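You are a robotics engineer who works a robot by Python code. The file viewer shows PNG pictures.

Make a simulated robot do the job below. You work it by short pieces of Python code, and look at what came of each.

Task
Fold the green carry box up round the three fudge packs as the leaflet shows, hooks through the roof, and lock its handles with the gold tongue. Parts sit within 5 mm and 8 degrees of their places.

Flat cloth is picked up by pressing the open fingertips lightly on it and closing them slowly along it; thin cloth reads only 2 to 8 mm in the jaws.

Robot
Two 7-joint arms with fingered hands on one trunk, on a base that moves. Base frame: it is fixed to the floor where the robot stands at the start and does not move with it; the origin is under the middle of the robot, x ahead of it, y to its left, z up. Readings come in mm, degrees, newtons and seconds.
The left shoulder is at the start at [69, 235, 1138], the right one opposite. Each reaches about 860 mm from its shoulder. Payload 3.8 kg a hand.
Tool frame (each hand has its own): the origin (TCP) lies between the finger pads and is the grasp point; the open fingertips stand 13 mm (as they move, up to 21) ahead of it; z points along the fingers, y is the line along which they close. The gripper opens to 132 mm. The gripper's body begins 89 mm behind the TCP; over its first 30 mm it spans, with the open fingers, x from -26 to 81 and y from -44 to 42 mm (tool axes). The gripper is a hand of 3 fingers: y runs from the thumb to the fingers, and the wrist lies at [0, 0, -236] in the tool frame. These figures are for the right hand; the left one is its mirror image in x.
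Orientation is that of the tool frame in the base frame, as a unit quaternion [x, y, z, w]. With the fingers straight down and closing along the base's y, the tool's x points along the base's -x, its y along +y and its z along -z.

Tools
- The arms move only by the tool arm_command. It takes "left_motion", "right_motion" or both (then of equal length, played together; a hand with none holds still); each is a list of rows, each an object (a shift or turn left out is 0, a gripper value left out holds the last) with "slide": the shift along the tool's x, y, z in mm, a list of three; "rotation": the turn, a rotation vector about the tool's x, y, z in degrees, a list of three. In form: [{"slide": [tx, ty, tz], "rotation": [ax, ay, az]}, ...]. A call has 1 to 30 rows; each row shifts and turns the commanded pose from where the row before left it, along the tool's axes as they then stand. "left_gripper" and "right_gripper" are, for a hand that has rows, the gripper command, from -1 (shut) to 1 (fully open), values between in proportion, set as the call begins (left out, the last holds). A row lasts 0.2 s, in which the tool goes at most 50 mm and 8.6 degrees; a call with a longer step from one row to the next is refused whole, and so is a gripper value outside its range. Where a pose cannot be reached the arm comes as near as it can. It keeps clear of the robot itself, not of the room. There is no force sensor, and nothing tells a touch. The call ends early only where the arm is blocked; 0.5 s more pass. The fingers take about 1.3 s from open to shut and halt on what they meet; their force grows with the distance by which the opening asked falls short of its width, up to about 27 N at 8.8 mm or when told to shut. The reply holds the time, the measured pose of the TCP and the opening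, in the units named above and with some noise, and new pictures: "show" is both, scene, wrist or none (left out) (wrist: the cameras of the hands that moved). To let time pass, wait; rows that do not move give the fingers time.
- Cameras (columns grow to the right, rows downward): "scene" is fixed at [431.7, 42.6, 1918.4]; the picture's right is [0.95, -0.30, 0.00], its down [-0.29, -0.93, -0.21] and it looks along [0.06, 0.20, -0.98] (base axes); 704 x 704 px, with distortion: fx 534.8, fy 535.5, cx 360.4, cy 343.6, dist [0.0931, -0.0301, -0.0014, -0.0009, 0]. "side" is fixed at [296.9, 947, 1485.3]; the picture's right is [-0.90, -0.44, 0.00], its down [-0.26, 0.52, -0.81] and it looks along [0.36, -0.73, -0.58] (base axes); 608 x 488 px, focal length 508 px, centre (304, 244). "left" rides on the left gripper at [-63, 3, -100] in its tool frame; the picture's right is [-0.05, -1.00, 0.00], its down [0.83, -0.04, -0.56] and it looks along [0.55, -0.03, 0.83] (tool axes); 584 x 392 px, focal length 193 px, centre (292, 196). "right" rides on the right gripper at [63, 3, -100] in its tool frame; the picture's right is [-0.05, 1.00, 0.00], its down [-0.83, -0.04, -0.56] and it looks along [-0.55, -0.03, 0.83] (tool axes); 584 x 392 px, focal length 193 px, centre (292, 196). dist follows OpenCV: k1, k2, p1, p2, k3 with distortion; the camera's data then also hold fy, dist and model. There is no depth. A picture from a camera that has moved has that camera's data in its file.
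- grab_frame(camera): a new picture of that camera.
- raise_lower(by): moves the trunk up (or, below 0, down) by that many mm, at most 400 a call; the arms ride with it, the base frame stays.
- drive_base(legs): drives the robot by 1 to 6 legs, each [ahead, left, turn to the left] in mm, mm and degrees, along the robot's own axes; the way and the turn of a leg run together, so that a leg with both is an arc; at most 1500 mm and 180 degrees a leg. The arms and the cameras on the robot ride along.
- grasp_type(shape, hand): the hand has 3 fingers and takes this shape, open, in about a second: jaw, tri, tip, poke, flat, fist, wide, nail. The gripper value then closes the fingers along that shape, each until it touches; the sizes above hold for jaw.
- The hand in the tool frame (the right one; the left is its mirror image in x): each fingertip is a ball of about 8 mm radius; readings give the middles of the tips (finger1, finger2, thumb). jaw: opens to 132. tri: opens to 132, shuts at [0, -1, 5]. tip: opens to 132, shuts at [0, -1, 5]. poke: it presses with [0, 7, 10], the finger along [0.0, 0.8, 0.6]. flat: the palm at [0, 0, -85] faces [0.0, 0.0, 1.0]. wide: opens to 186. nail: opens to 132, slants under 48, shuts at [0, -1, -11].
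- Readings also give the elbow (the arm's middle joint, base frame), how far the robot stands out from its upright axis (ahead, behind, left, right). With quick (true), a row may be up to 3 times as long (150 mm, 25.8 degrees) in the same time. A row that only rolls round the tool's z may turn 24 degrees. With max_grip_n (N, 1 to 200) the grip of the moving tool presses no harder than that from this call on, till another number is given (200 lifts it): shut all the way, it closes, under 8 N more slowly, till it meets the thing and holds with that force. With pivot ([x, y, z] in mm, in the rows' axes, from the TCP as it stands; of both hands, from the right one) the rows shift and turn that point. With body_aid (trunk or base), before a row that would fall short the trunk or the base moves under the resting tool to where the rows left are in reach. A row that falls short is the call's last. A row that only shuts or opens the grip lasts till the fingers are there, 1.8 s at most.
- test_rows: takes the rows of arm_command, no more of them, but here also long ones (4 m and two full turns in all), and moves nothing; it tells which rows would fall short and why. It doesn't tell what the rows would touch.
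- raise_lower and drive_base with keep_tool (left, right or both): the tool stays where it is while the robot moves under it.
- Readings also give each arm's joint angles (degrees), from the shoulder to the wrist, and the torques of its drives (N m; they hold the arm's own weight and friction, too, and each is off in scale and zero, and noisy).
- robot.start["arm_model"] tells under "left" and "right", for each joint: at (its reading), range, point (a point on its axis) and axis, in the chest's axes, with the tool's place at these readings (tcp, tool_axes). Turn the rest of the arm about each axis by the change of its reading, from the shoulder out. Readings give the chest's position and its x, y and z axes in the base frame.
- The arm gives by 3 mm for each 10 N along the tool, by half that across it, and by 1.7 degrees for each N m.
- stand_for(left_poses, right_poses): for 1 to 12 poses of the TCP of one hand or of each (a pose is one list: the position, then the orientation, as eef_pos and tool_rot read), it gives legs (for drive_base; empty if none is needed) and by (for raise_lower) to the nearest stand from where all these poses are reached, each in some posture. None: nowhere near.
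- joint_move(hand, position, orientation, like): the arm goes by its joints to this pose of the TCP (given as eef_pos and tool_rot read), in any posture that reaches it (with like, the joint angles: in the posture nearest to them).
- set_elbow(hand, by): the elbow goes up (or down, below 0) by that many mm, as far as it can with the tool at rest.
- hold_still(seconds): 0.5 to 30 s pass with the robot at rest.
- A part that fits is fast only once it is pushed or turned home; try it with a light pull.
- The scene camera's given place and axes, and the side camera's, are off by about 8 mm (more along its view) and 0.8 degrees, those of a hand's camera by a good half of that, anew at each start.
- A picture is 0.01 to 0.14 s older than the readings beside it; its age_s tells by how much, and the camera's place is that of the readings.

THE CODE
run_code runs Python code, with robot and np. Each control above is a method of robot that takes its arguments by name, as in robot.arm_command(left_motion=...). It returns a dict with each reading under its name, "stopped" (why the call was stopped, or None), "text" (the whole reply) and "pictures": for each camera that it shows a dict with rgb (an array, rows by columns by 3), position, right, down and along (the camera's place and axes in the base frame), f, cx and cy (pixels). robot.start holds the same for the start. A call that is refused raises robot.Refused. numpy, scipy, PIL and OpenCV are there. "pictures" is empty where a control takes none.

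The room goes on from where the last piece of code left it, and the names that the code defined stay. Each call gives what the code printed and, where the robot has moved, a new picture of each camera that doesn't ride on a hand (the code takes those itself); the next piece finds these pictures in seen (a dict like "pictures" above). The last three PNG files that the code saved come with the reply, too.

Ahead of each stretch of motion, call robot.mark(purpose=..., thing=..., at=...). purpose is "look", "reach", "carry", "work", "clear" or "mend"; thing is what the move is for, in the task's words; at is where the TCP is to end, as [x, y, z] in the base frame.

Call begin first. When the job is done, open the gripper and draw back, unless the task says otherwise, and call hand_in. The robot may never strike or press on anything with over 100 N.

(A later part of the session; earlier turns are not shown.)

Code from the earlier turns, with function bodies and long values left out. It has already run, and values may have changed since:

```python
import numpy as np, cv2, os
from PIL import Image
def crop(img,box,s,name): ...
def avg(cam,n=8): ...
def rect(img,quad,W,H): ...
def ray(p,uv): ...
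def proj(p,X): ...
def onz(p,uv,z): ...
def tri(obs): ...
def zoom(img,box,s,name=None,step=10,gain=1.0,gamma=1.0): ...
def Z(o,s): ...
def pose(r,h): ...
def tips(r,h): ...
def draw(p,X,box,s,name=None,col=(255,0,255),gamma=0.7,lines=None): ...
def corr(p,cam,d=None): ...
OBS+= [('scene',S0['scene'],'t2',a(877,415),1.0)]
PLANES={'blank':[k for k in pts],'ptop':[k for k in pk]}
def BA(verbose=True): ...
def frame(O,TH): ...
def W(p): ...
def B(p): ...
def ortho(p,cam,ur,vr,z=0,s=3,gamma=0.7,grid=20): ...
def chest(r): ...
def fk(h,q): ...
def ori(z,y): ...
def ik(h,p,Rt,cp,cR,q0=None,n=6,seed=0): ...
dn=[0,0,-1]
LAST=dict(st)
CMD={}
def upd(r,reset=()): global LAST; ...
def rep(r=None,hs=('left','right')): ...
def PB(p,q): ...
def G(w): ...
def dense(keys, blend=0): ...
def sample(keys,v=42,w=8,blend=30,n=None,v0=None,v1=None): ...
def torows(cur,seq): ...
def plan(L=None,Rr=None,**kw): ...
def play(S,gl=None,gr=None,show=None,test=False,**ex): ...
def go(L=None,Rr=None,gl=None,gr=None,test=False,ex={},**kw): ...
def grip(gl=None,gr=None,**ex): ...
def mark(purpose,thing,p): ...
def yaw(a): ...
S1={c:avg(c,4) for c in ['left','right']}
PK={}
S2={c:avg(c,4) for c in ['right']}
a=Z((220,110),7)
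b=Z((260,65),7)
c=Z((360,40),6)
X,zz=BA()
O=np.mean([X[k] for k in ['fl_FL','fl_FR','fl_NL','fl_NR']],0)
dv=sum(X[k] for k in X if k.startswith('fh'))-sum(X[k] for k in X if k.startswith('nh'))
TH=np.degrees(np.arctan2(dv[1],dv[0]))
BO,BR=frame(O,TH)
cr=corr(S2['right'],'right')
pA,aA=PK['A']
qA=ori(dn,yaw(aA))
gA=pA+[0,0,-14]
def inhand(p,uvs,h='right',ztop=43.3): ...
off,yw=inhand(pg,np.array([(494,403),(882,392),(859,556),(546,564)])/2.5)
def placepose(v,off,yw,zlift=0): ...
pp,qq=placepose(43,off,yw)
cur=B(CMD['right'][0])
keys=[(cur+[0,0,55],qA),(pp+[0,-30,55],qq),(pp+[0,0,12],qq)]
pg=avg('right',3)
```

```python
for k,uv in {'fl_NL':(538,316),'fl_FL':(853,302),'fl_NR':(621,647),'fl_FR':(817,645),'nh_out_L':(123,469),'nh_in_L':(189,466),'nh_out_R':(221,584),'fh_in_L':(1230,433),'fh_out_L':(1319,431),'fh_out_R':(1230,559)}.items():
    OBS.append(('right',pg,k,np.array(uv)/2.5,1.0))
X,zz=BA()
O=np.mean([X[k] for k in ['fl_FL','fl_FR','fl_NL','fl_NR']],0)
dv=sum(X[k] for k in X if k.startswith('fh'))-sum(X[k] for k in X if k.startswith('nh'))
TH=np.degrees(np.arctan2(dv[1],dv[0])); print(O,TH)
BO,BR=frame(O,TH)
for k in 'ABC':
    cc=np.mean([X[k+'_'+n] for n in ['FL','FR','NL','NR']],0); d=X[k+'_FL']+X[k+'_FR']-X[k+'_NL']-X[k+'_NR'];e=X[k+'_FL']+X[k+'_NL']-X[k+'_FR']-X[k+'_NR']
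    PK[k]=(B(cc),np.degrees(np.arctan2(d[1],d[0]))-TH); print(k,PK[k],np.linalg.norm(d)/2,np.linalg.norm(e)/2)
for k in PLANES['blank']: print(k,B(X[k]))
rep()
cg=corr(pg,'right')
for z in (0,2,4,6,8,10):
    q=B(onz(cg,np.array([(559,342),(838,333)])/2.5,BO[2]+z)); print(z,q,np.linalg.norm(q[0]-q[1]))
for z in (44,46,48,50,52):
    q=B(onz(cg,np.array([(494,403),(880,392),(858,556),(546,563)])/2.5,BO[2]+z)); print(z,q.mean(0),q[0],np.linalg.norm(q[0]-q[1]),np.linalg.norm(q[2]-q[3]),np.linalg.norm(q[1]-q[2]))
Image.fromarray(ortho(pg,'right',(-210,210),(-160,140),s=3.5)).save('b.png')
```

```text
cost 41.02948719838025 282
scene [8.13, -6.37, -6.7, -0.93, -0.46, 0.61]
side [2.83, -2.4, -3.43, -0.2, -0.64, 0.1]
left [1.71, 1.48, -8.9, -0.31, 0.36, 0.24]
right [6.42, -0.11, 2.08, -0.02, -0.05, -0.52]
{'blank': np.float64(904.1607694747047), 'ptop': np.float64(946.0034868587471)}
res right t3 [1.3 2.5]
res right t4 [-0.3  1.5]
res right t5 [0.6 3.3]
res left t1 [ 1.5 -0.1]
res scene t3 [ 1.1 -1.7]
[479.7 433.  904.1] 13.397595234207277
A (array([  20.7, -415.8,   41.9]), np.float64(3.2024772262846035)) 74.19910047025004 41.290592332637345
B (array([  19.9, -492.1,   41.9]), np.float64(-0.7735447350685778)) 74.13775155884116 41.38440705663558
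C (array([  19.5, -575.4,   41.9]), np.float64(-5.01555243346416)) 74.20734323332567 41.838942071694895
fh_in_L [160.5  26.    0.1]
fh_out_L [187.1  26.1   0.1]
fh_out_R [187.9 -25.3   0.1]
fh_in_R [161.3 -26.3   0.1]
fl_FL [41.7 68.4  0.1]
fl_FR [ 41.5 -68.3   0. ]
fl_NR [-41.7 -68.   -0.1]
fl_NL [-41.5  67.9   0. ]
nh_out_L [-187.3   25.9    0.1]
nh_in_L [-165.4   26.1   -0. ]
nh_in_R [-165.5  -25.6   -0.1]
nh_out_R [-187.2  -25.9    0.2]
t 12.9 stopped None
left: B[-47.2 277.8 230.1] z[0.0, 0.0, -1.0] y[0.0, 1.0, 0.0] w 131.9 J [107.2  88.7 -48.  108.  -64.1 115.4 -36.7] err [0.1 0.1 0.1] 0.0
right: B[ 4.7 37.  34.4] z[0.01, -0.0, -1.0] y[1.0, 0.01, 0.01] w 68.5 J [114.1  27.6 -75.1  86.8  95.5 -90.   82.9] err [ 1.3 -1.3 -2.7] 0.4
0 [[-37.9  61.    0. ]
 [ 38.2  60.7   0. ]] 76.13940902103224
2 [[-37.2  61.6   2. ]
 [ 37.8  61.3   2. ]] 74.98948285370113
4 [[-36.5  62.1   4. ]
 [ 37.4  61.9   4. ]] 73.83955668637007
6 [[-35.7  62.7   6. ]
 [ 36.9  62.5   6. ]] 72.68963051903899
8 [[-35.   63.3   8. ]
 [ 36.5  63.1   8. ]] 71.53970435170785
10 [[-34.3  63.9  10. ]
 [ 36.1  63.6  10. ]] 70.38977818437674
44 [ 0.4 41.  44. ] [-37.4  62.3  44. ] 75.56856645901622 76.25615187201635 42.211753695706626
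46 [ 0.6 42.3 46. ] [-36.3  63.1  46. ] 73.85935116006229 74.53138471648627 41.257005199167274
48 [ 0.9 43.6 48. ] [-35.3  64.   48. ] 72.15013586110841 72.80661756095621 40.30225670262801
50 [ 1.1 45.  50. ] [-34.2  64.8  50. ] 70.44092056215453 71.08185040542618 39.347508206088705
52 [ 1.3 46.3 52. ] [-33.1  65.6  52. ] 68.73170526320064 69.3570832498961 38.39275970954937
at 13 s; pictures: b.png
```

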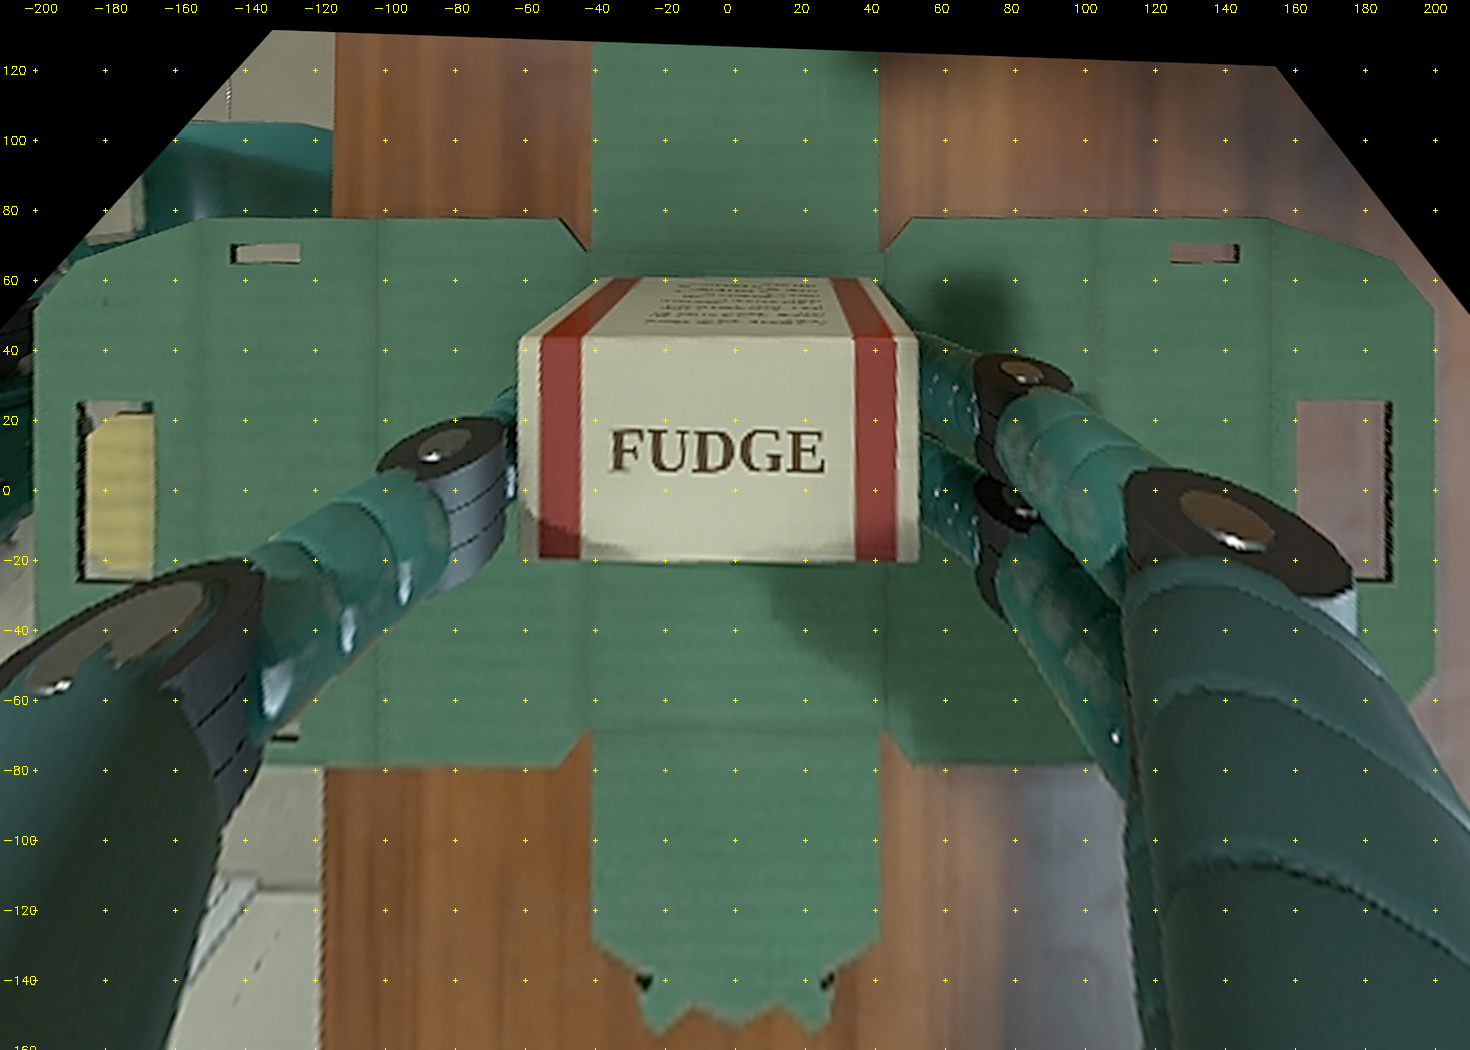

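```python
def cmdB(h): return B(CMD[h][0]),BR.inv()*CMD[h][1]
c0,q0=cmdB('right')
go(Rr=[(c0+[-0.5,0.5,-5],q0)],v=3)
pg=avg('right',2); cg=corr(pg,'right')
grip(gr=98)
pr=avg('right',2)
pB_,aB=PK['B']; qB=ori(dn,yaw(aB)); gB=pB_+[2,-1,-14]
c0,q0=cmdB('right')
mark('reach','second fudge pack',gB)
go(Rr=[(c0+[0,0,50],q0),(gB+[0,40,52],qB),(gB+[0,0,25],qB)],v0=15,v1=12,blend=30)
Image.fromarray(np.hstack([ortho(pg,'right',(-90,90),(-90,90),s=4),ortho(pr,'right',(-90,90),(-90,90),s=4,z=42.5)])).save('a.png')
pg=avg('right',2)
draw(corr(pg,'right'),[X[k] for k in X if k[0] in 'BC'],(100,50,484,392),3,'b.png')
```

```text
t 13.6 stopped None
right: B[ 5.7 36.5 30.1] z[0.0, 0.0, -1.0] y[1.0, 0.01, 0.0] w 68.5 J [113.8  27.5 -75.3  86.7  95.2 -89.6  82.8] err [ 2.8 -2.3 -2. ] 0.4
t 15.0 stopped None
right: B[ 4.2 38.1 28.8] z[0.0, 0.0, -1.0] y[1.0, 0.01, 0.0] w 96.9 J [113.8  27.4 -75.3  86.8  95.2 -89.6  83. ] err [ 1.2 -0.7 -3.3] 0.4
t 18.7 stopped None
right: B[  24.1 -487.9   50.8] z[0.0, -0.0, -1.0] y[1.0, -0.02, 0.0] w 97.0 J [ 89.4  95.7 -67.8  93.4 101.5 -87.6  20.5] err [ 2.2  5.2 -2.1] 0.2
at 19 s; pictures: scene, side, a.png, b.png
```

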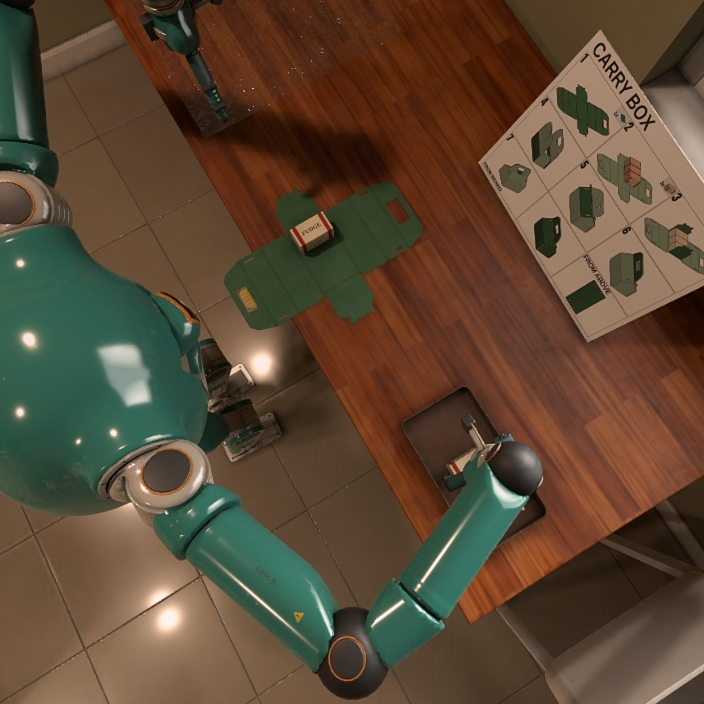

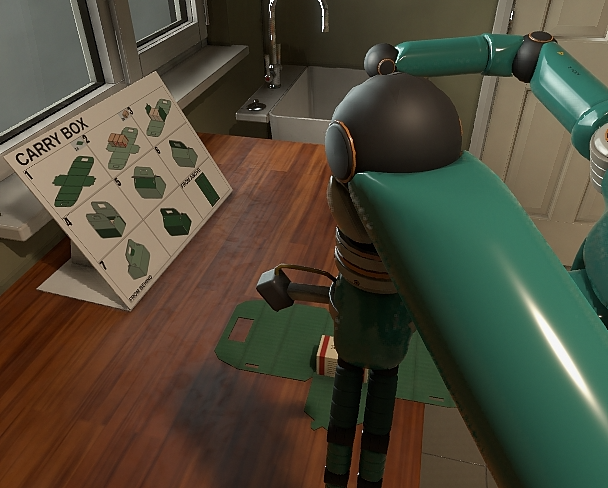

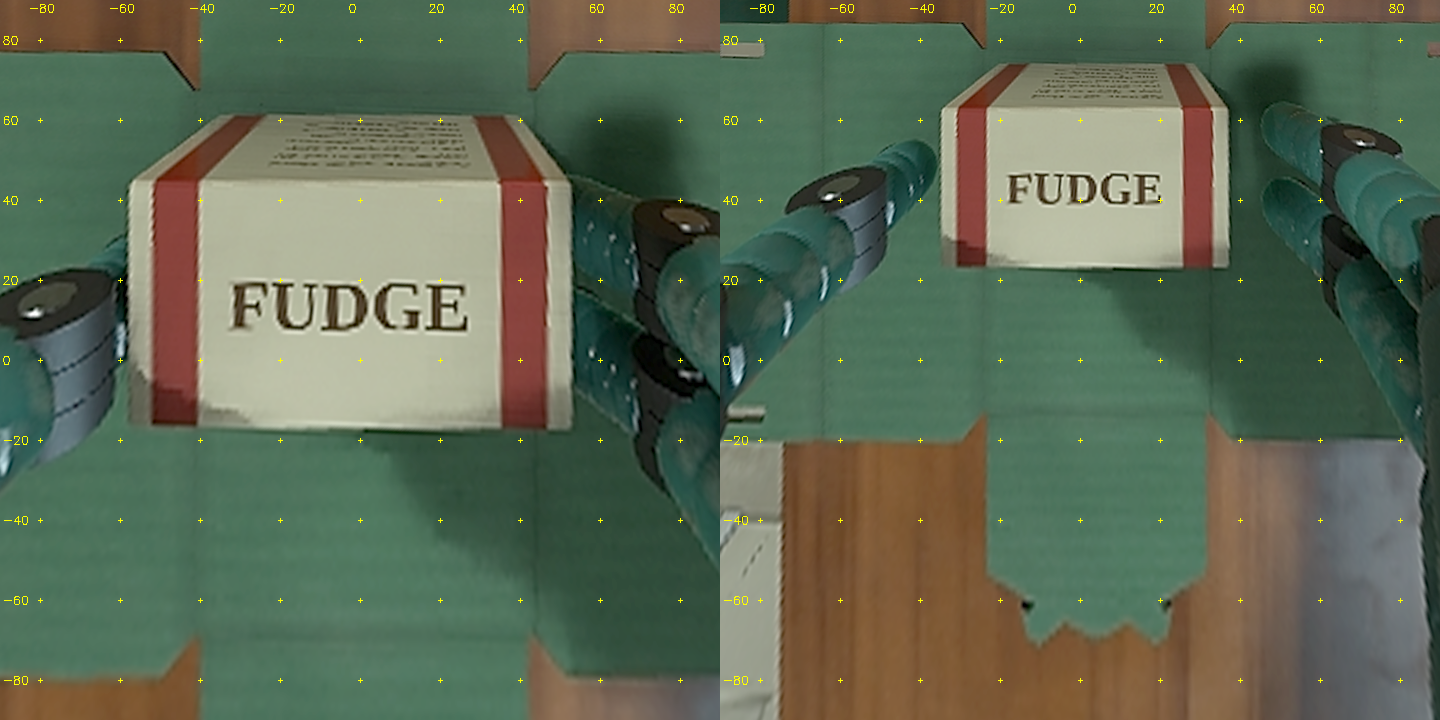

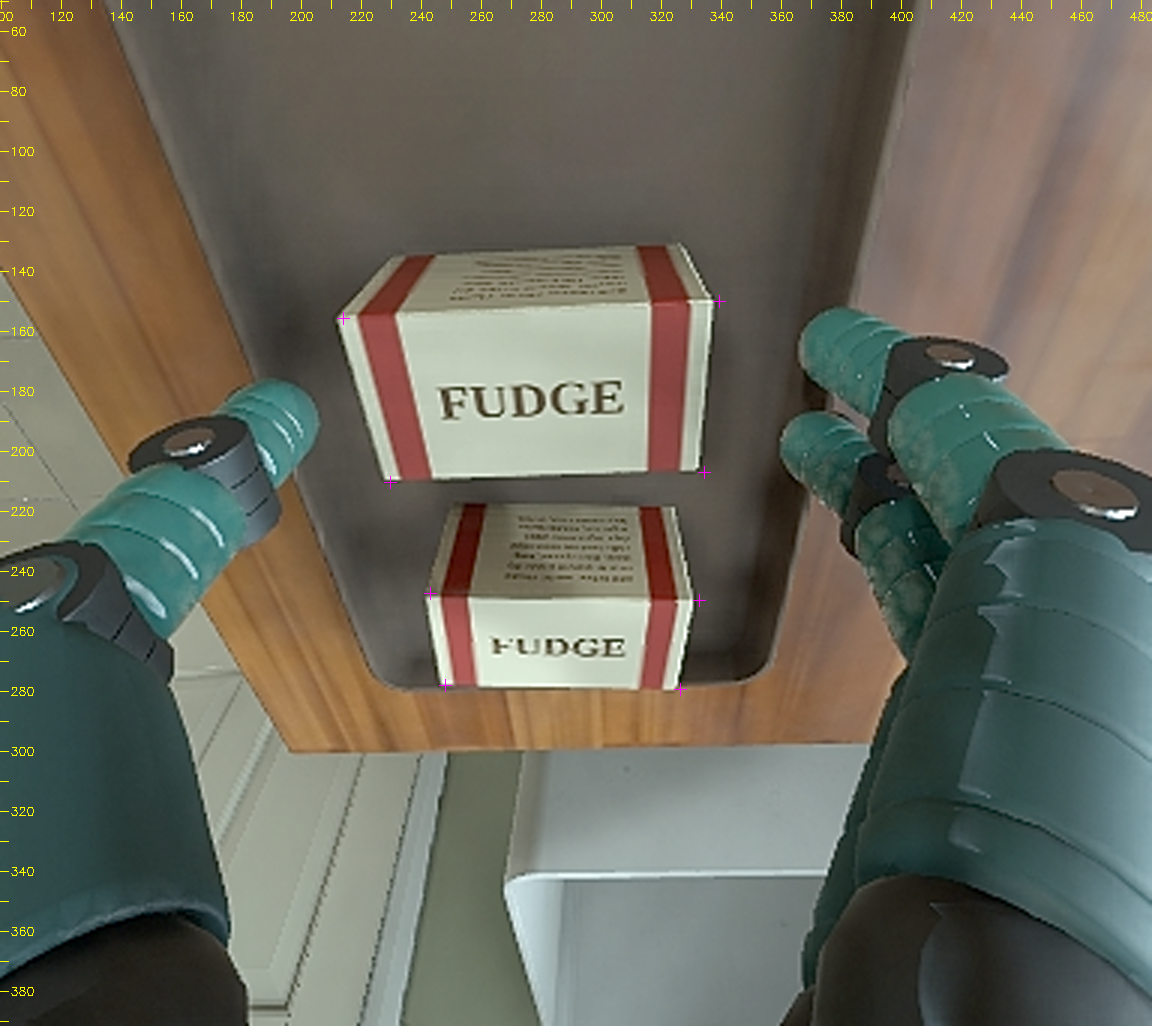

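```python
CMD['right']=(CMD['right'][0]+BR.apply([1.5,0,-2]),CMD['right'][1])
go(Rr=[(gB,qB)],v=12,v1=6)
grip(gr=0,max_grip_n=12)
print(LAST['right_fingertips'])
pg=avg('right',2)
draw(corr(pg,'right'),[X[k] for k in X if k[0] in 'BC'],(0,0,584,392),2.5,'a.png')
```

```text
t 19.6 stopped None
right: B[  21.6 -492.    28.8] z[0.0, -0.0, -1.0] y[1.0, -0.02, 0.0] w 97.0 J [ 86.8  95.7 -68.5  94.2 100.7 -84.4  20.5] err [-0.3  1.1  0.9] 0.3
t 21.7 stopped None
right: B[  21.4 -492.1   28.9] z[0.0, -0.0, -1.0] y[1.0, -0.02, 0.0] w 69.0 J [ 86.8  95.8 -68.5  94.2 100.8 -84.3  20.5] err [-0.5  1.   1. ] 0.3
[[12.0, 40.0, 5.2], [-12.2, 40.4, 5.0], [-0.9, -46.5, 3.9]]
at 22 s; pictures: scene, side, a.png
```

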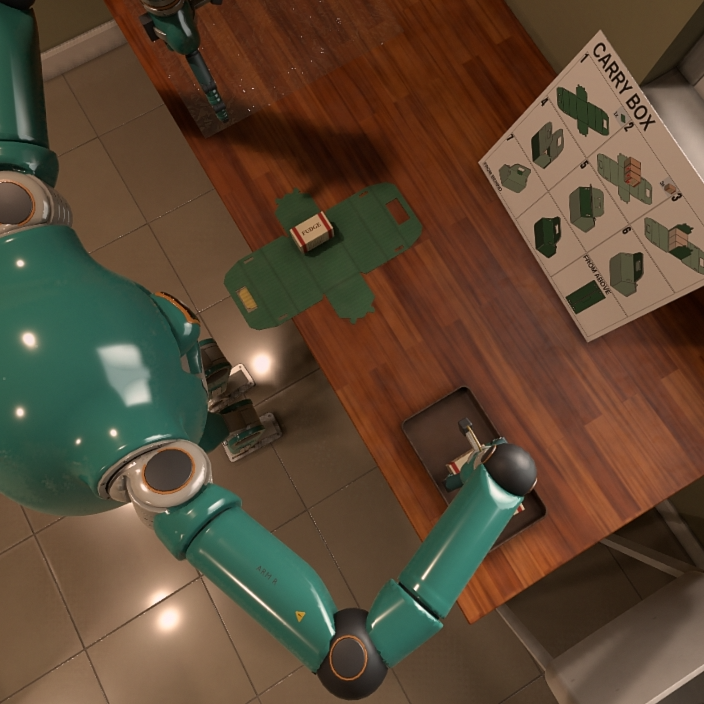

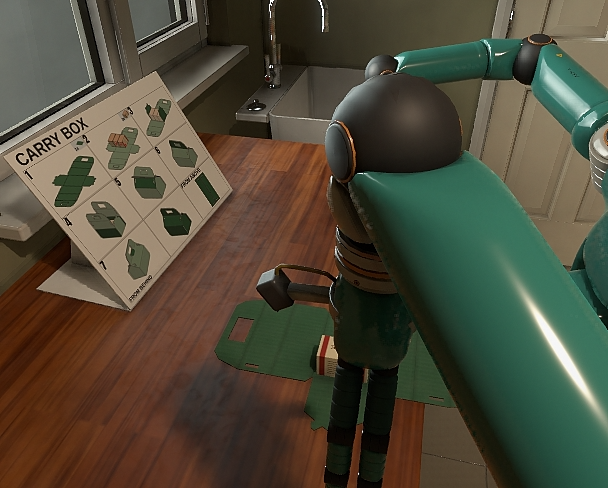

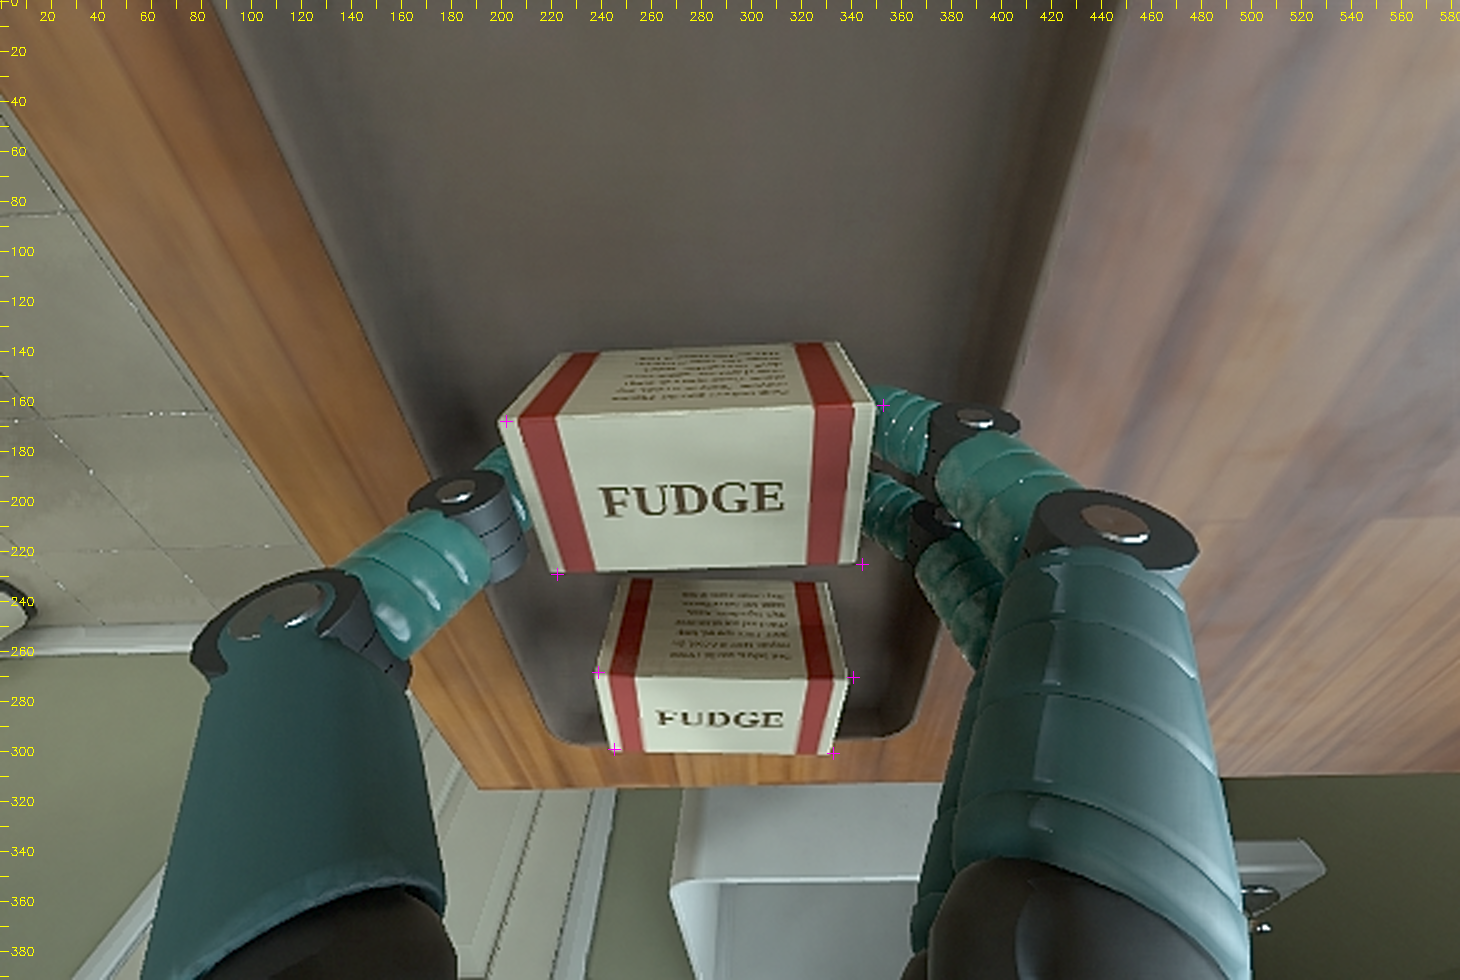

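```python
off,yw=inhand(pg,np.array([(497,421),(876,401),(855,562),(550,573)])/2.5,ztop=41.9)
def placepose(v,off,yw,zlift=0):
    q=ori(dn,yaw(-yw)); o=q.apply(off); return np.array([0,v,42.5+zlift])-o,q
pp,qq=placepose(0,off,yw); print(pp)
cur=B(CMD['right'][0])
mark('carry','second fudge pack',pp)
keys=[(cur+[0,0,50],qB),(pp+[0,-40,45],qq),(pp+[0,-5,7],qq)]
go(Rr=keys,v0=12,v1=5,blend=35)
pg=avg('right',3)
Image.fromarray(np.hstack([ortho(pg,'right',(-90,90),(-90,90),s=4),ortho(pg,'right',(-90,90),(-90,90),s=4,z=42.5)])).save('a.png')
zoom(pg['rgb'],(150,20,420,290),4,'b.png')
```

```text
centre in tool [  0.6  -3.2 -13. ] len 74.29587749002576 41.24598621323083 yaw 0.5838349153555632
[ 3.2 -0.6 29.5]
t 25.5 stopped None
right: B[ 5.  -4.6 36.3] z[0.0, 0.0, -1.0] y[1.0, -0.01, 0.0] w 68.6 J [111.5  34.5 -73.7  93.6  95.2 -90.6  83.4] err [ 1.7  1.  -0.2] 0.2
at 25 s; pictures: scene, side, a.png, b.png
```

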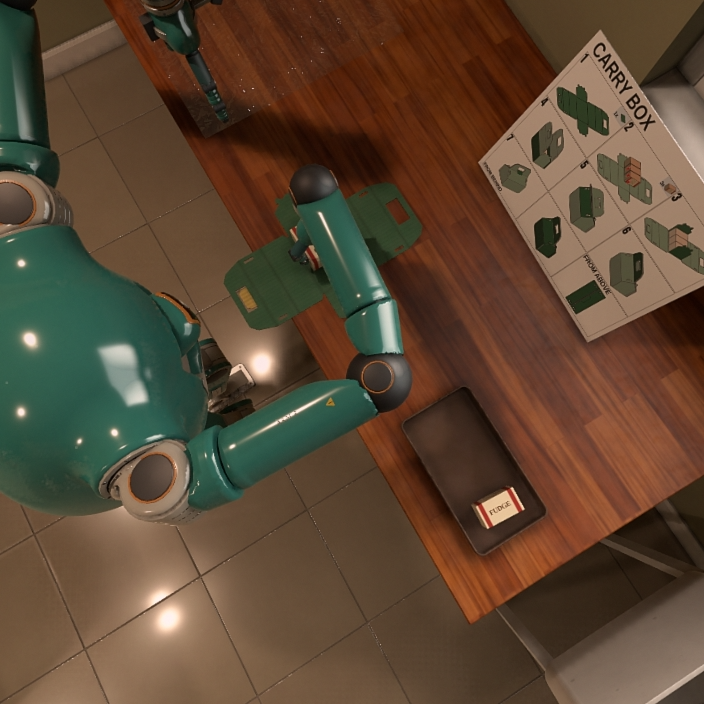

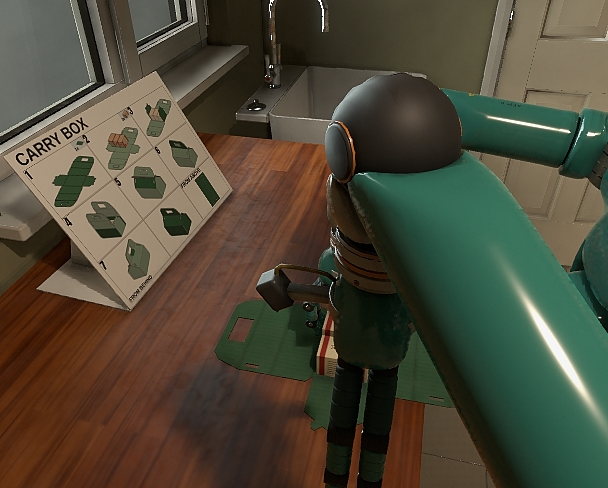

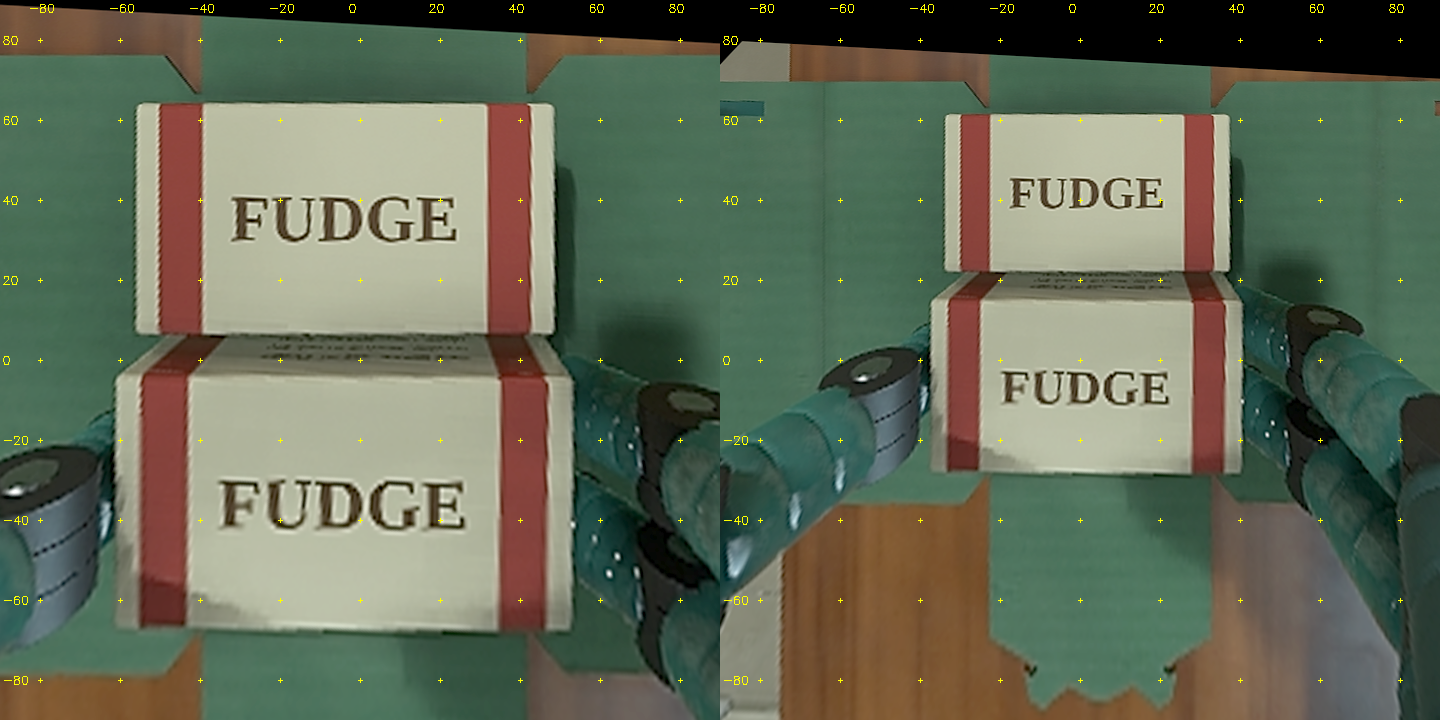

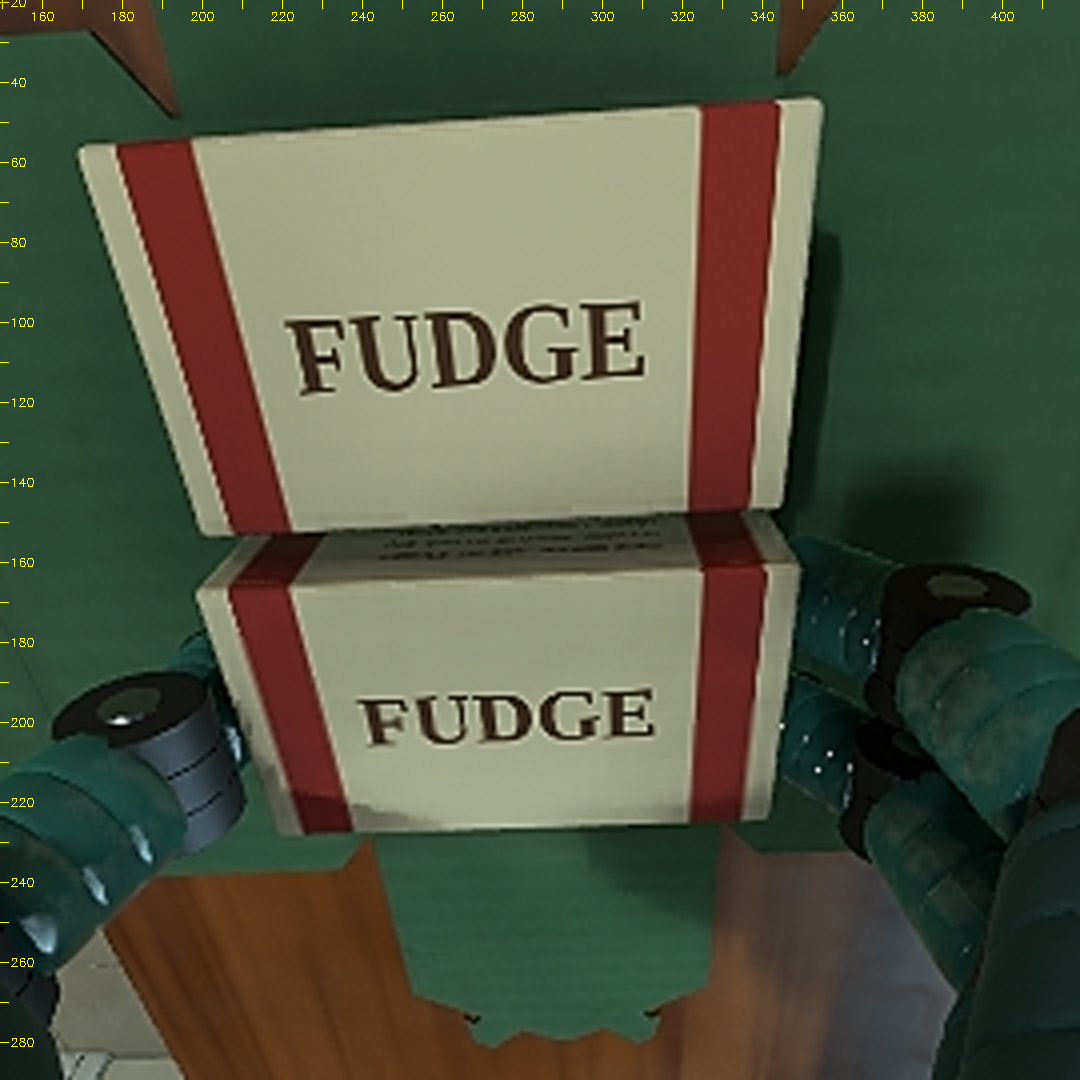

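```python
c0,q0=cmdB('right')
go(Rr=[(c0+[-0.3,2.2,-8.2],q0)],v=3)
grip(gr=98)
pr=avg('right',2)
Image.fromarray(np.hstack([ortho(pr,'right',(-90,90),(-90,90),s=4),ortho(pr,'right',(-90,90),(-90,90),s=4,z=41.3)])).save('a.png')
pC,aC=PK['C']; qC=ori(dn,yaw(aC)); gC=pC+[2,-1,-14]
c0,q0=cmdB('right')
mark('reach','third fudge pack',gC)
go(Rr=[(c0+[0,0,50],q0),(gC+[0,40,55],qC),(gC+[0,0,30],qC),(gC,qC)],v0=15,v1=5,blend=30)
grip(gr=0,max_grip_n=12)
print(LAST['right_fingertips'])
pg=avg('right',2)
draw(corr(pg,'right'),[X[k] for k in X if k[0] in 'C'],(0,0,584,392),2.5,'b.png')
```

```text
t 26.3 stopped None
right: B[ 4.2 -2.6 27. ] z[0.0, 0.0, -1.0] y[1.0, -0.01, 0.0] w 68.6 J [110.9  34.1 -74.1  93.7  94.5 -90.1  83.7] err [ 1.3  0.9 -1.3] 0.2
t 27.7 stopped None
right: B[ 4.3 -2.5 27. ] z[0.0, 0.0, -1.0] y[1.0, -0.01, 0.0] w 97.1 J [110.9  34.1 -74.1  93.7  94.5 -90.1  83.7] err [ 1.3  1.  -1.3] 0.2
t 32.0 stopped None
right: B[  22.2 -575.    29.4] z[0.0, -0.0, -1.0] y[1.0, -0.08, 0.0] w 97.4 J [ 84.6  97.2 -69.5  80.3 102.8 -84.3   8.4] err [0.7 1.4 1.5] 0.4
t 33.9 stopped None
right: B[  22.1 -575.    29.6] z[0.0, -0.0, -1.0] y[1.0, -0.08, 0.0] w 70.1 J [ 84.6  97.3 -69.5  80.3 102.8 -84.3   8.5] err [0.6 1.4 1.7] 0.2
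[[12.3, 39.8, 5.8], [-11.6, 40.3, 4.8], [-0.3, -48.7, 4.0]]
at 34 s; pictures: scene, side, a.png, b.png
```

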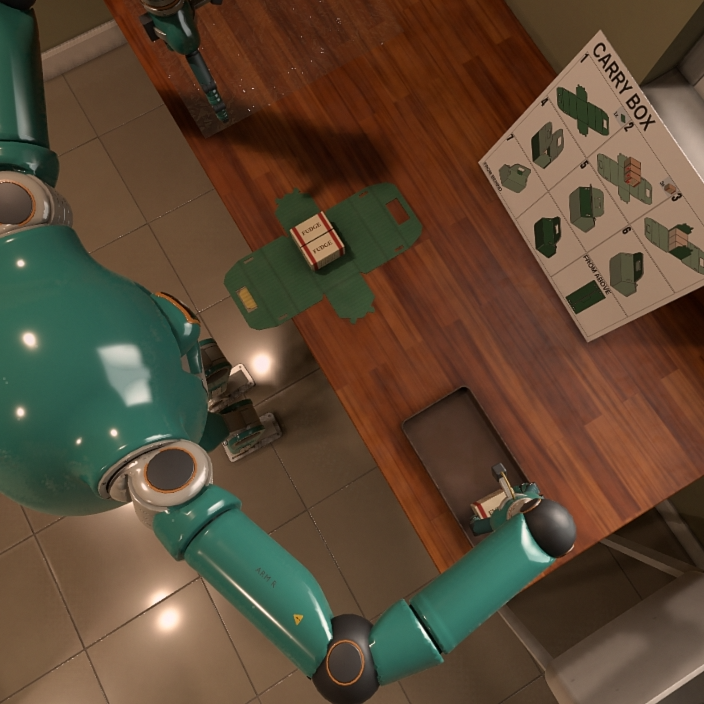

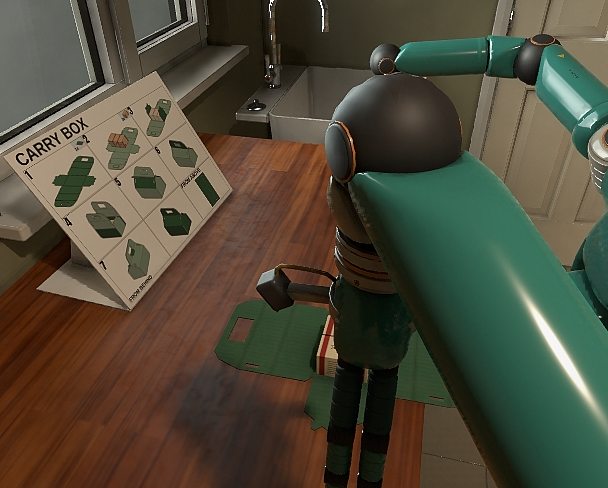

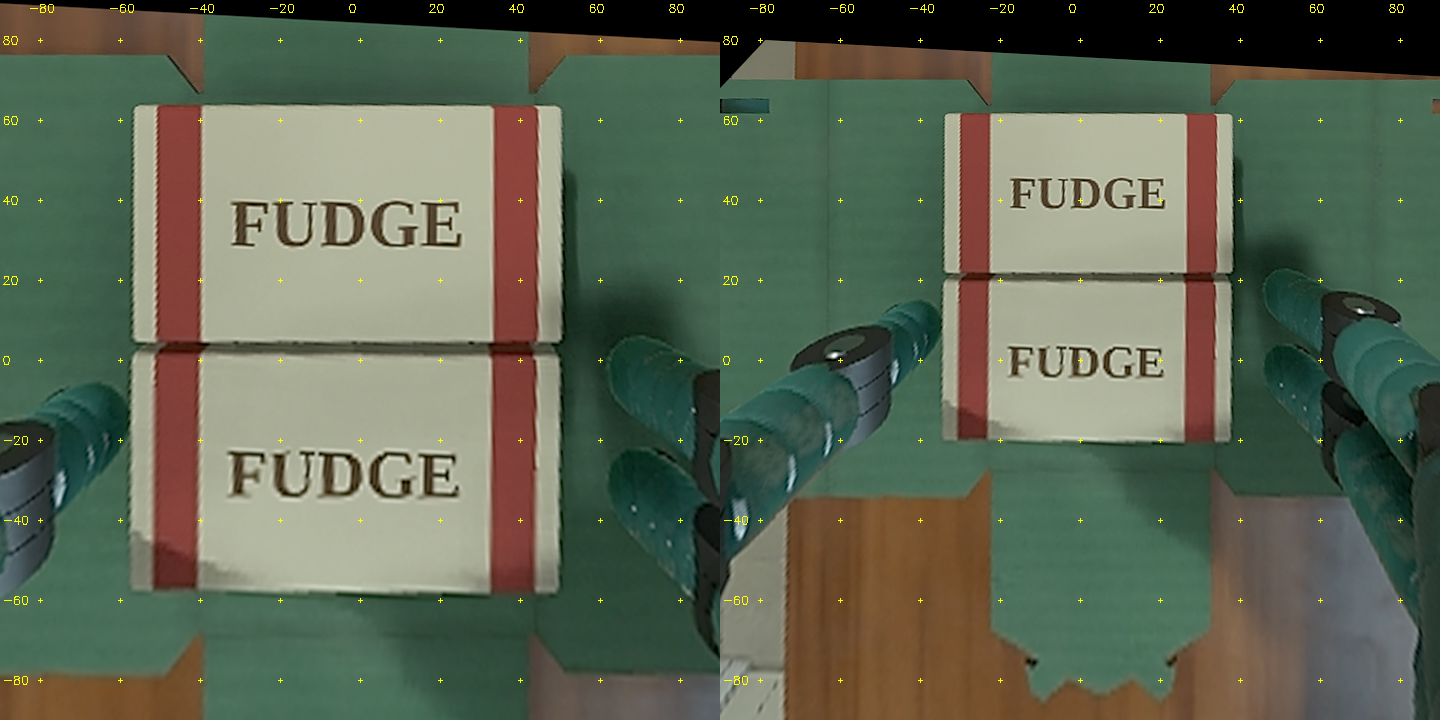

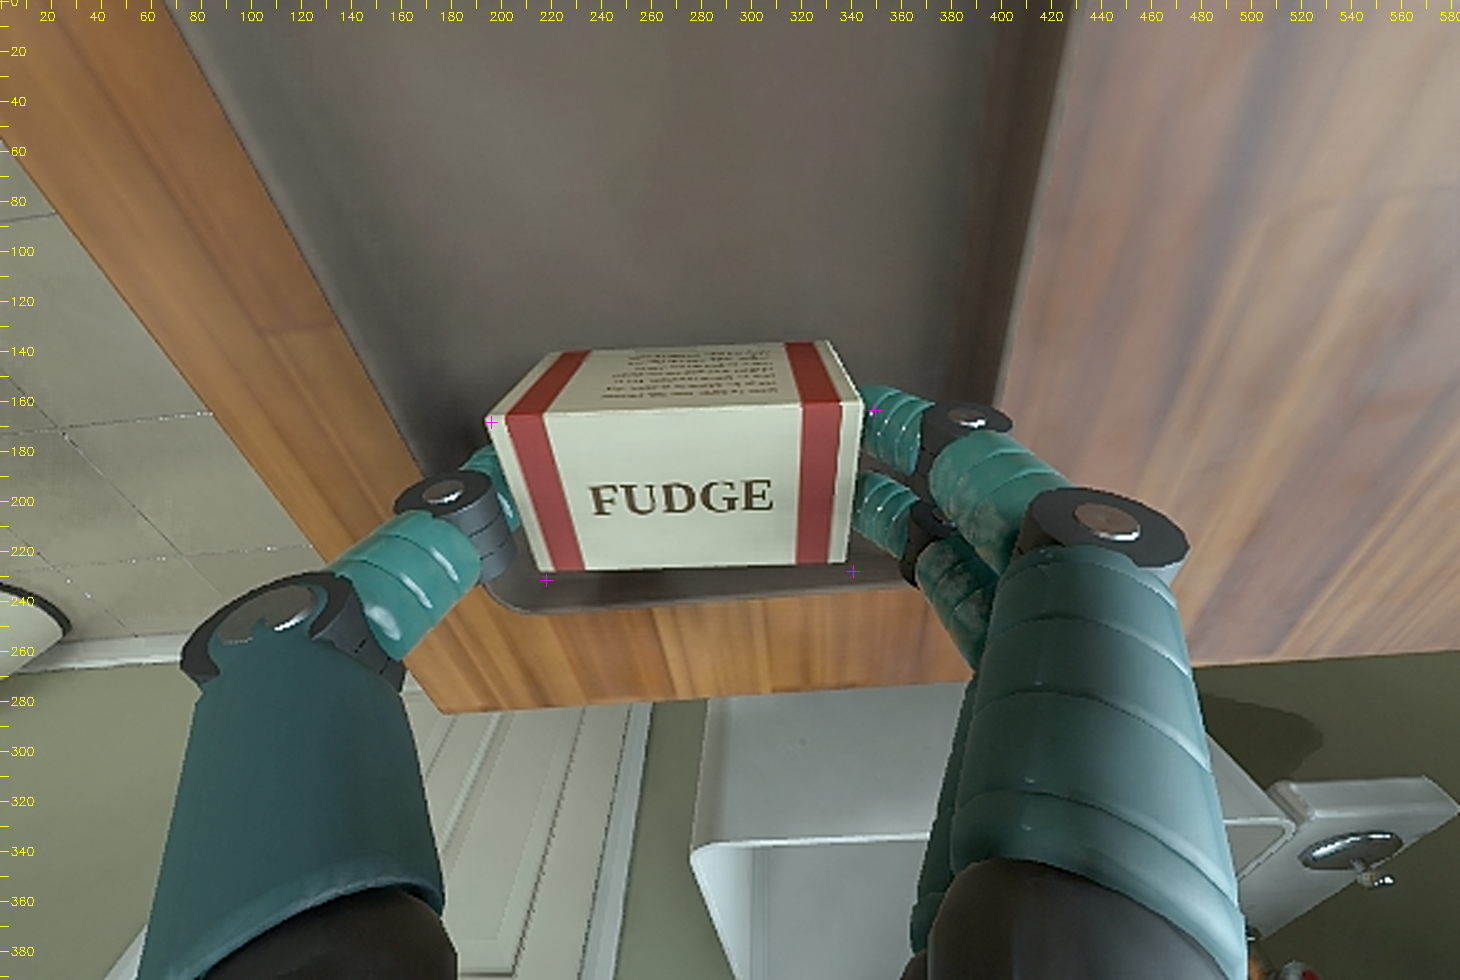

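```python
offB,ywB=off,yw
off,yw=inhand(pg,np.array([(484,416),(864,399),(847,562),(538,571)])/2.5,ztop=42.3)
qq=ori(dn,yaw(-yw)); pp=np.array([2.9-(off[1]-offB[1]),-3.4-43-(off[0]-offB[0]),28.3]); print(pp)
cur=B(CMD['right'][0])
mark('carry','third fudge pack',pp)
keys=[(cur+[0,0,50],qC),(pp+[0,-40,45],qq),(pp+[0,-3,7],qq),(pp,qq)]
go(Rr=keys,v0=12,v1=2.5,blend=35)
pg=avg('right',3)
Image.fromarray(np.hstack([ortho(pg,'right',(-90,90),(-120,60),s=4),ortho(pg,'right',(-90,90),(-120,60),s=4,z=40)])).save('a.png')
```

```text
centre in tool [  2.   -4.2 -12.7] len 72.96903233435833 40.60391694669952 yaw 0.22067829453377974
[  3.8 -47.8  28.3]
t 38.0 stopped None
right: B[  4.9 -48.8  30.3] z[0.0, 0.0, -1.0] y[1.0, -0.01, 0.0] w 68.1 J [109.   41.8 -73.9  99.6  95.1 -89.6  81.6] err [ 1.1 -1.   2. ] 0.3
at 38 s; pictures: scene, side, a.png
```

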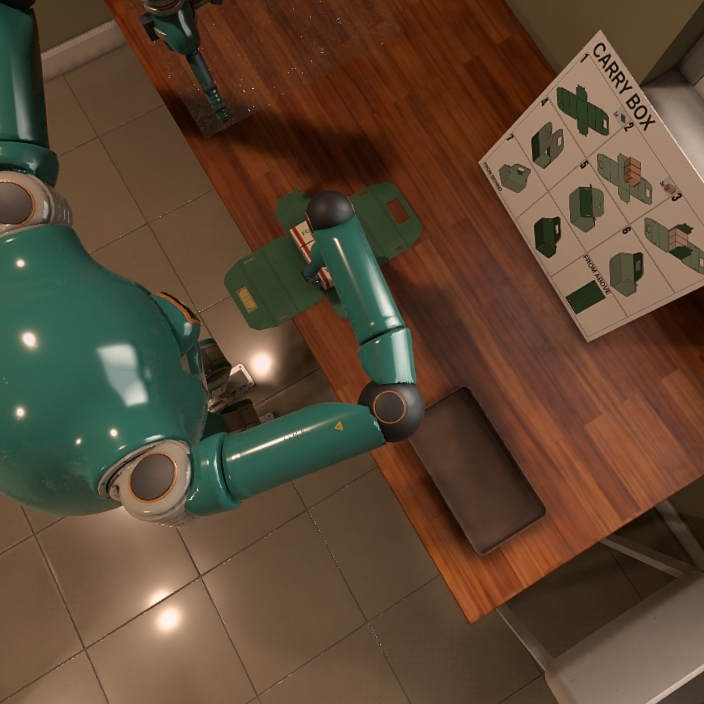

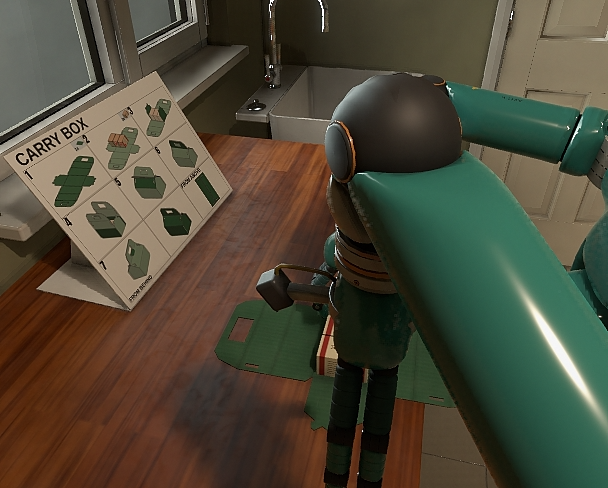

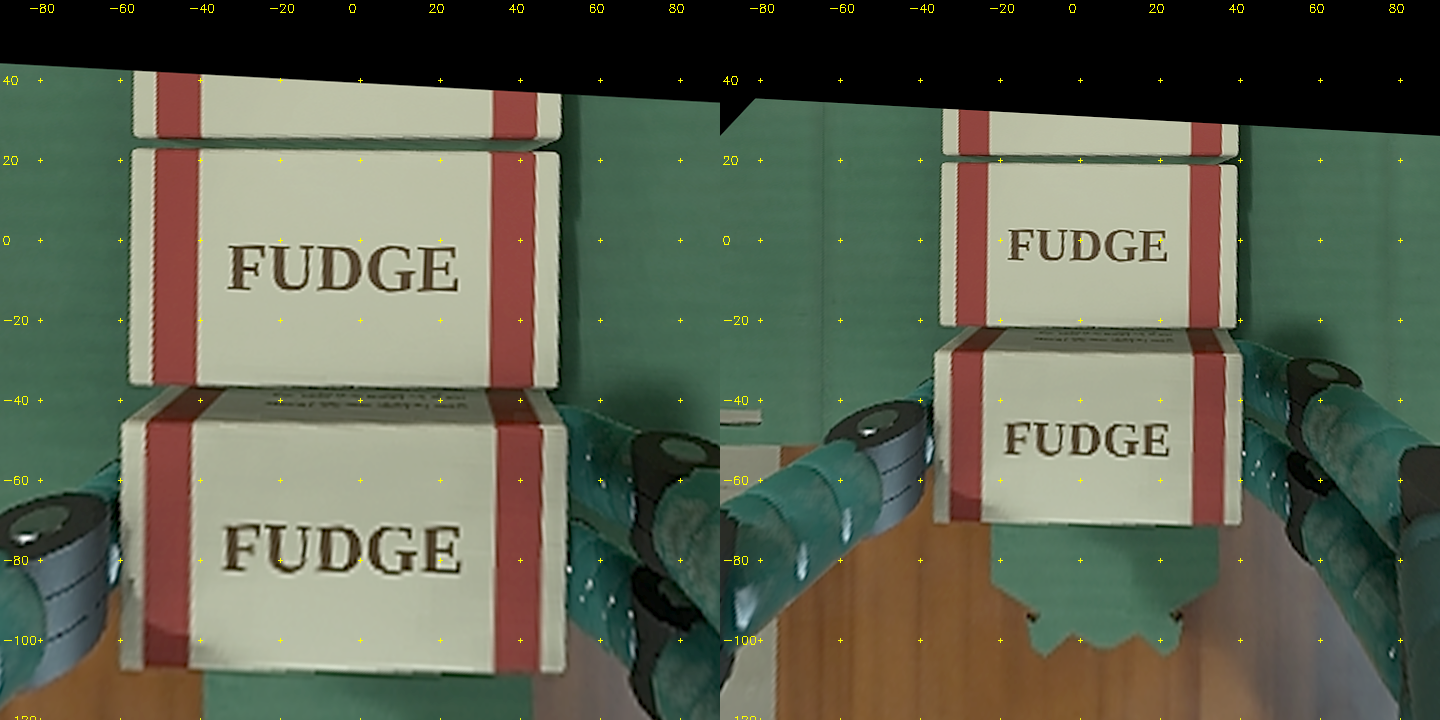

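```python
pg=avg('right',3)
print(pg['position'],robot.grab_frame(camera='right')['text'])
Image.fromarray(np.hstack([ortho(pg,'right',(-90,90),(-120,60),s=4),ortho(pg,'right',(-90,90),(-120,60),s=4,z=40)])).save('a.png')
print(B(pg['position']), B(pose(LAST,'right')[0]+pose(LAST,'right')[1].apply([63,3,-100])))
```

```text
[ 485.6  447.9 1035.5] taken
[  9.2  13.1 131.4] [  8.2  13.8 130.6]
at 38 s; pictures: a.png
```

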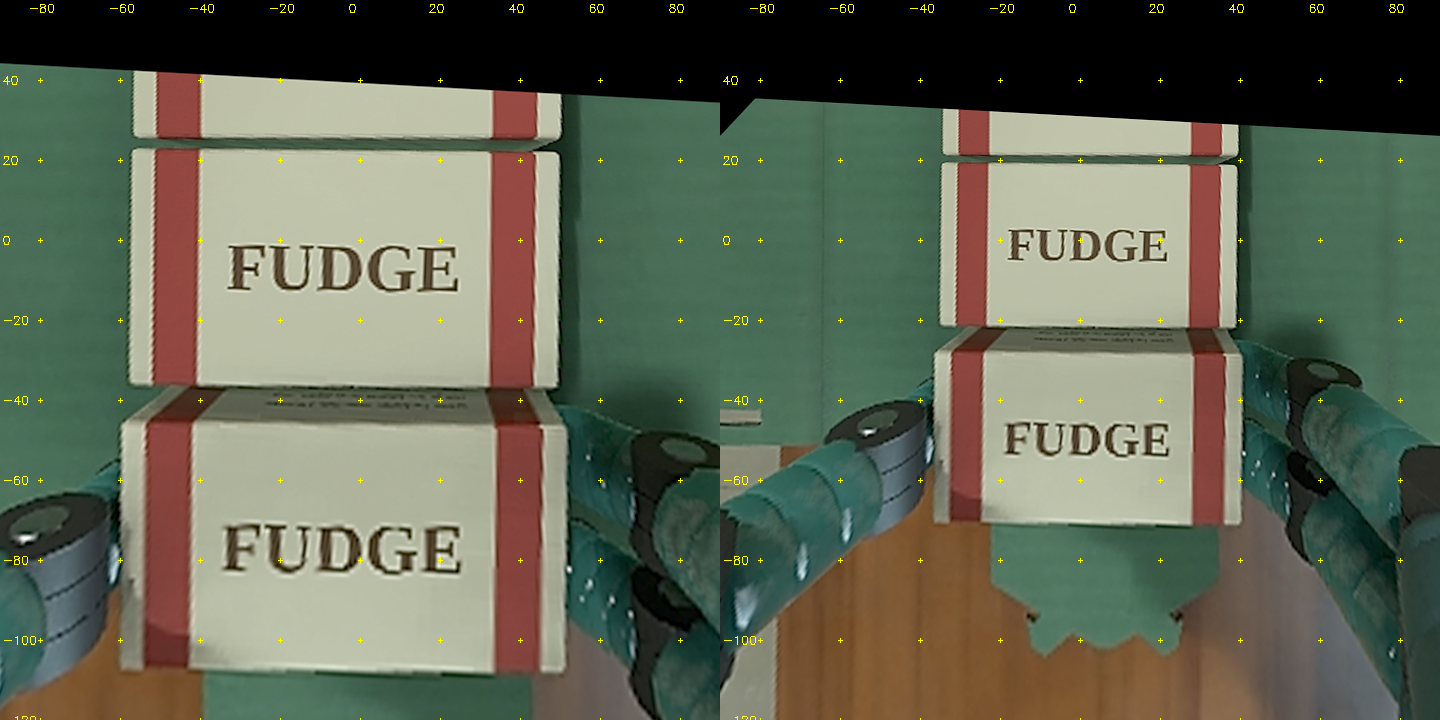

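```python
c0,q0=cmdB('right')
go(Rr=[(c0+[0,2.0,-2.5],q0)],v=2)
pg=avg('right',3)
Image.fromarray(np.hstack([ortho(pg,'right',(-90,90),(-120,60),s=4),ortho(pg,'right',(-90,90),(-120,60),s=4,z=40)])).save('a.png')
```

```text
t 38.8 stopped None
right: B[  4.2 -44.4  28.6] z[0.0, 0.0, -1.0] y[1.0, -0.01, 0.0] w 68.1 J [108.9  41.3 -74.1  99.5  94.8 -89.5  81.9] err [0.4 1.3 2.8] 0.3
at 39 s; pictures: scene, side, a.png
```

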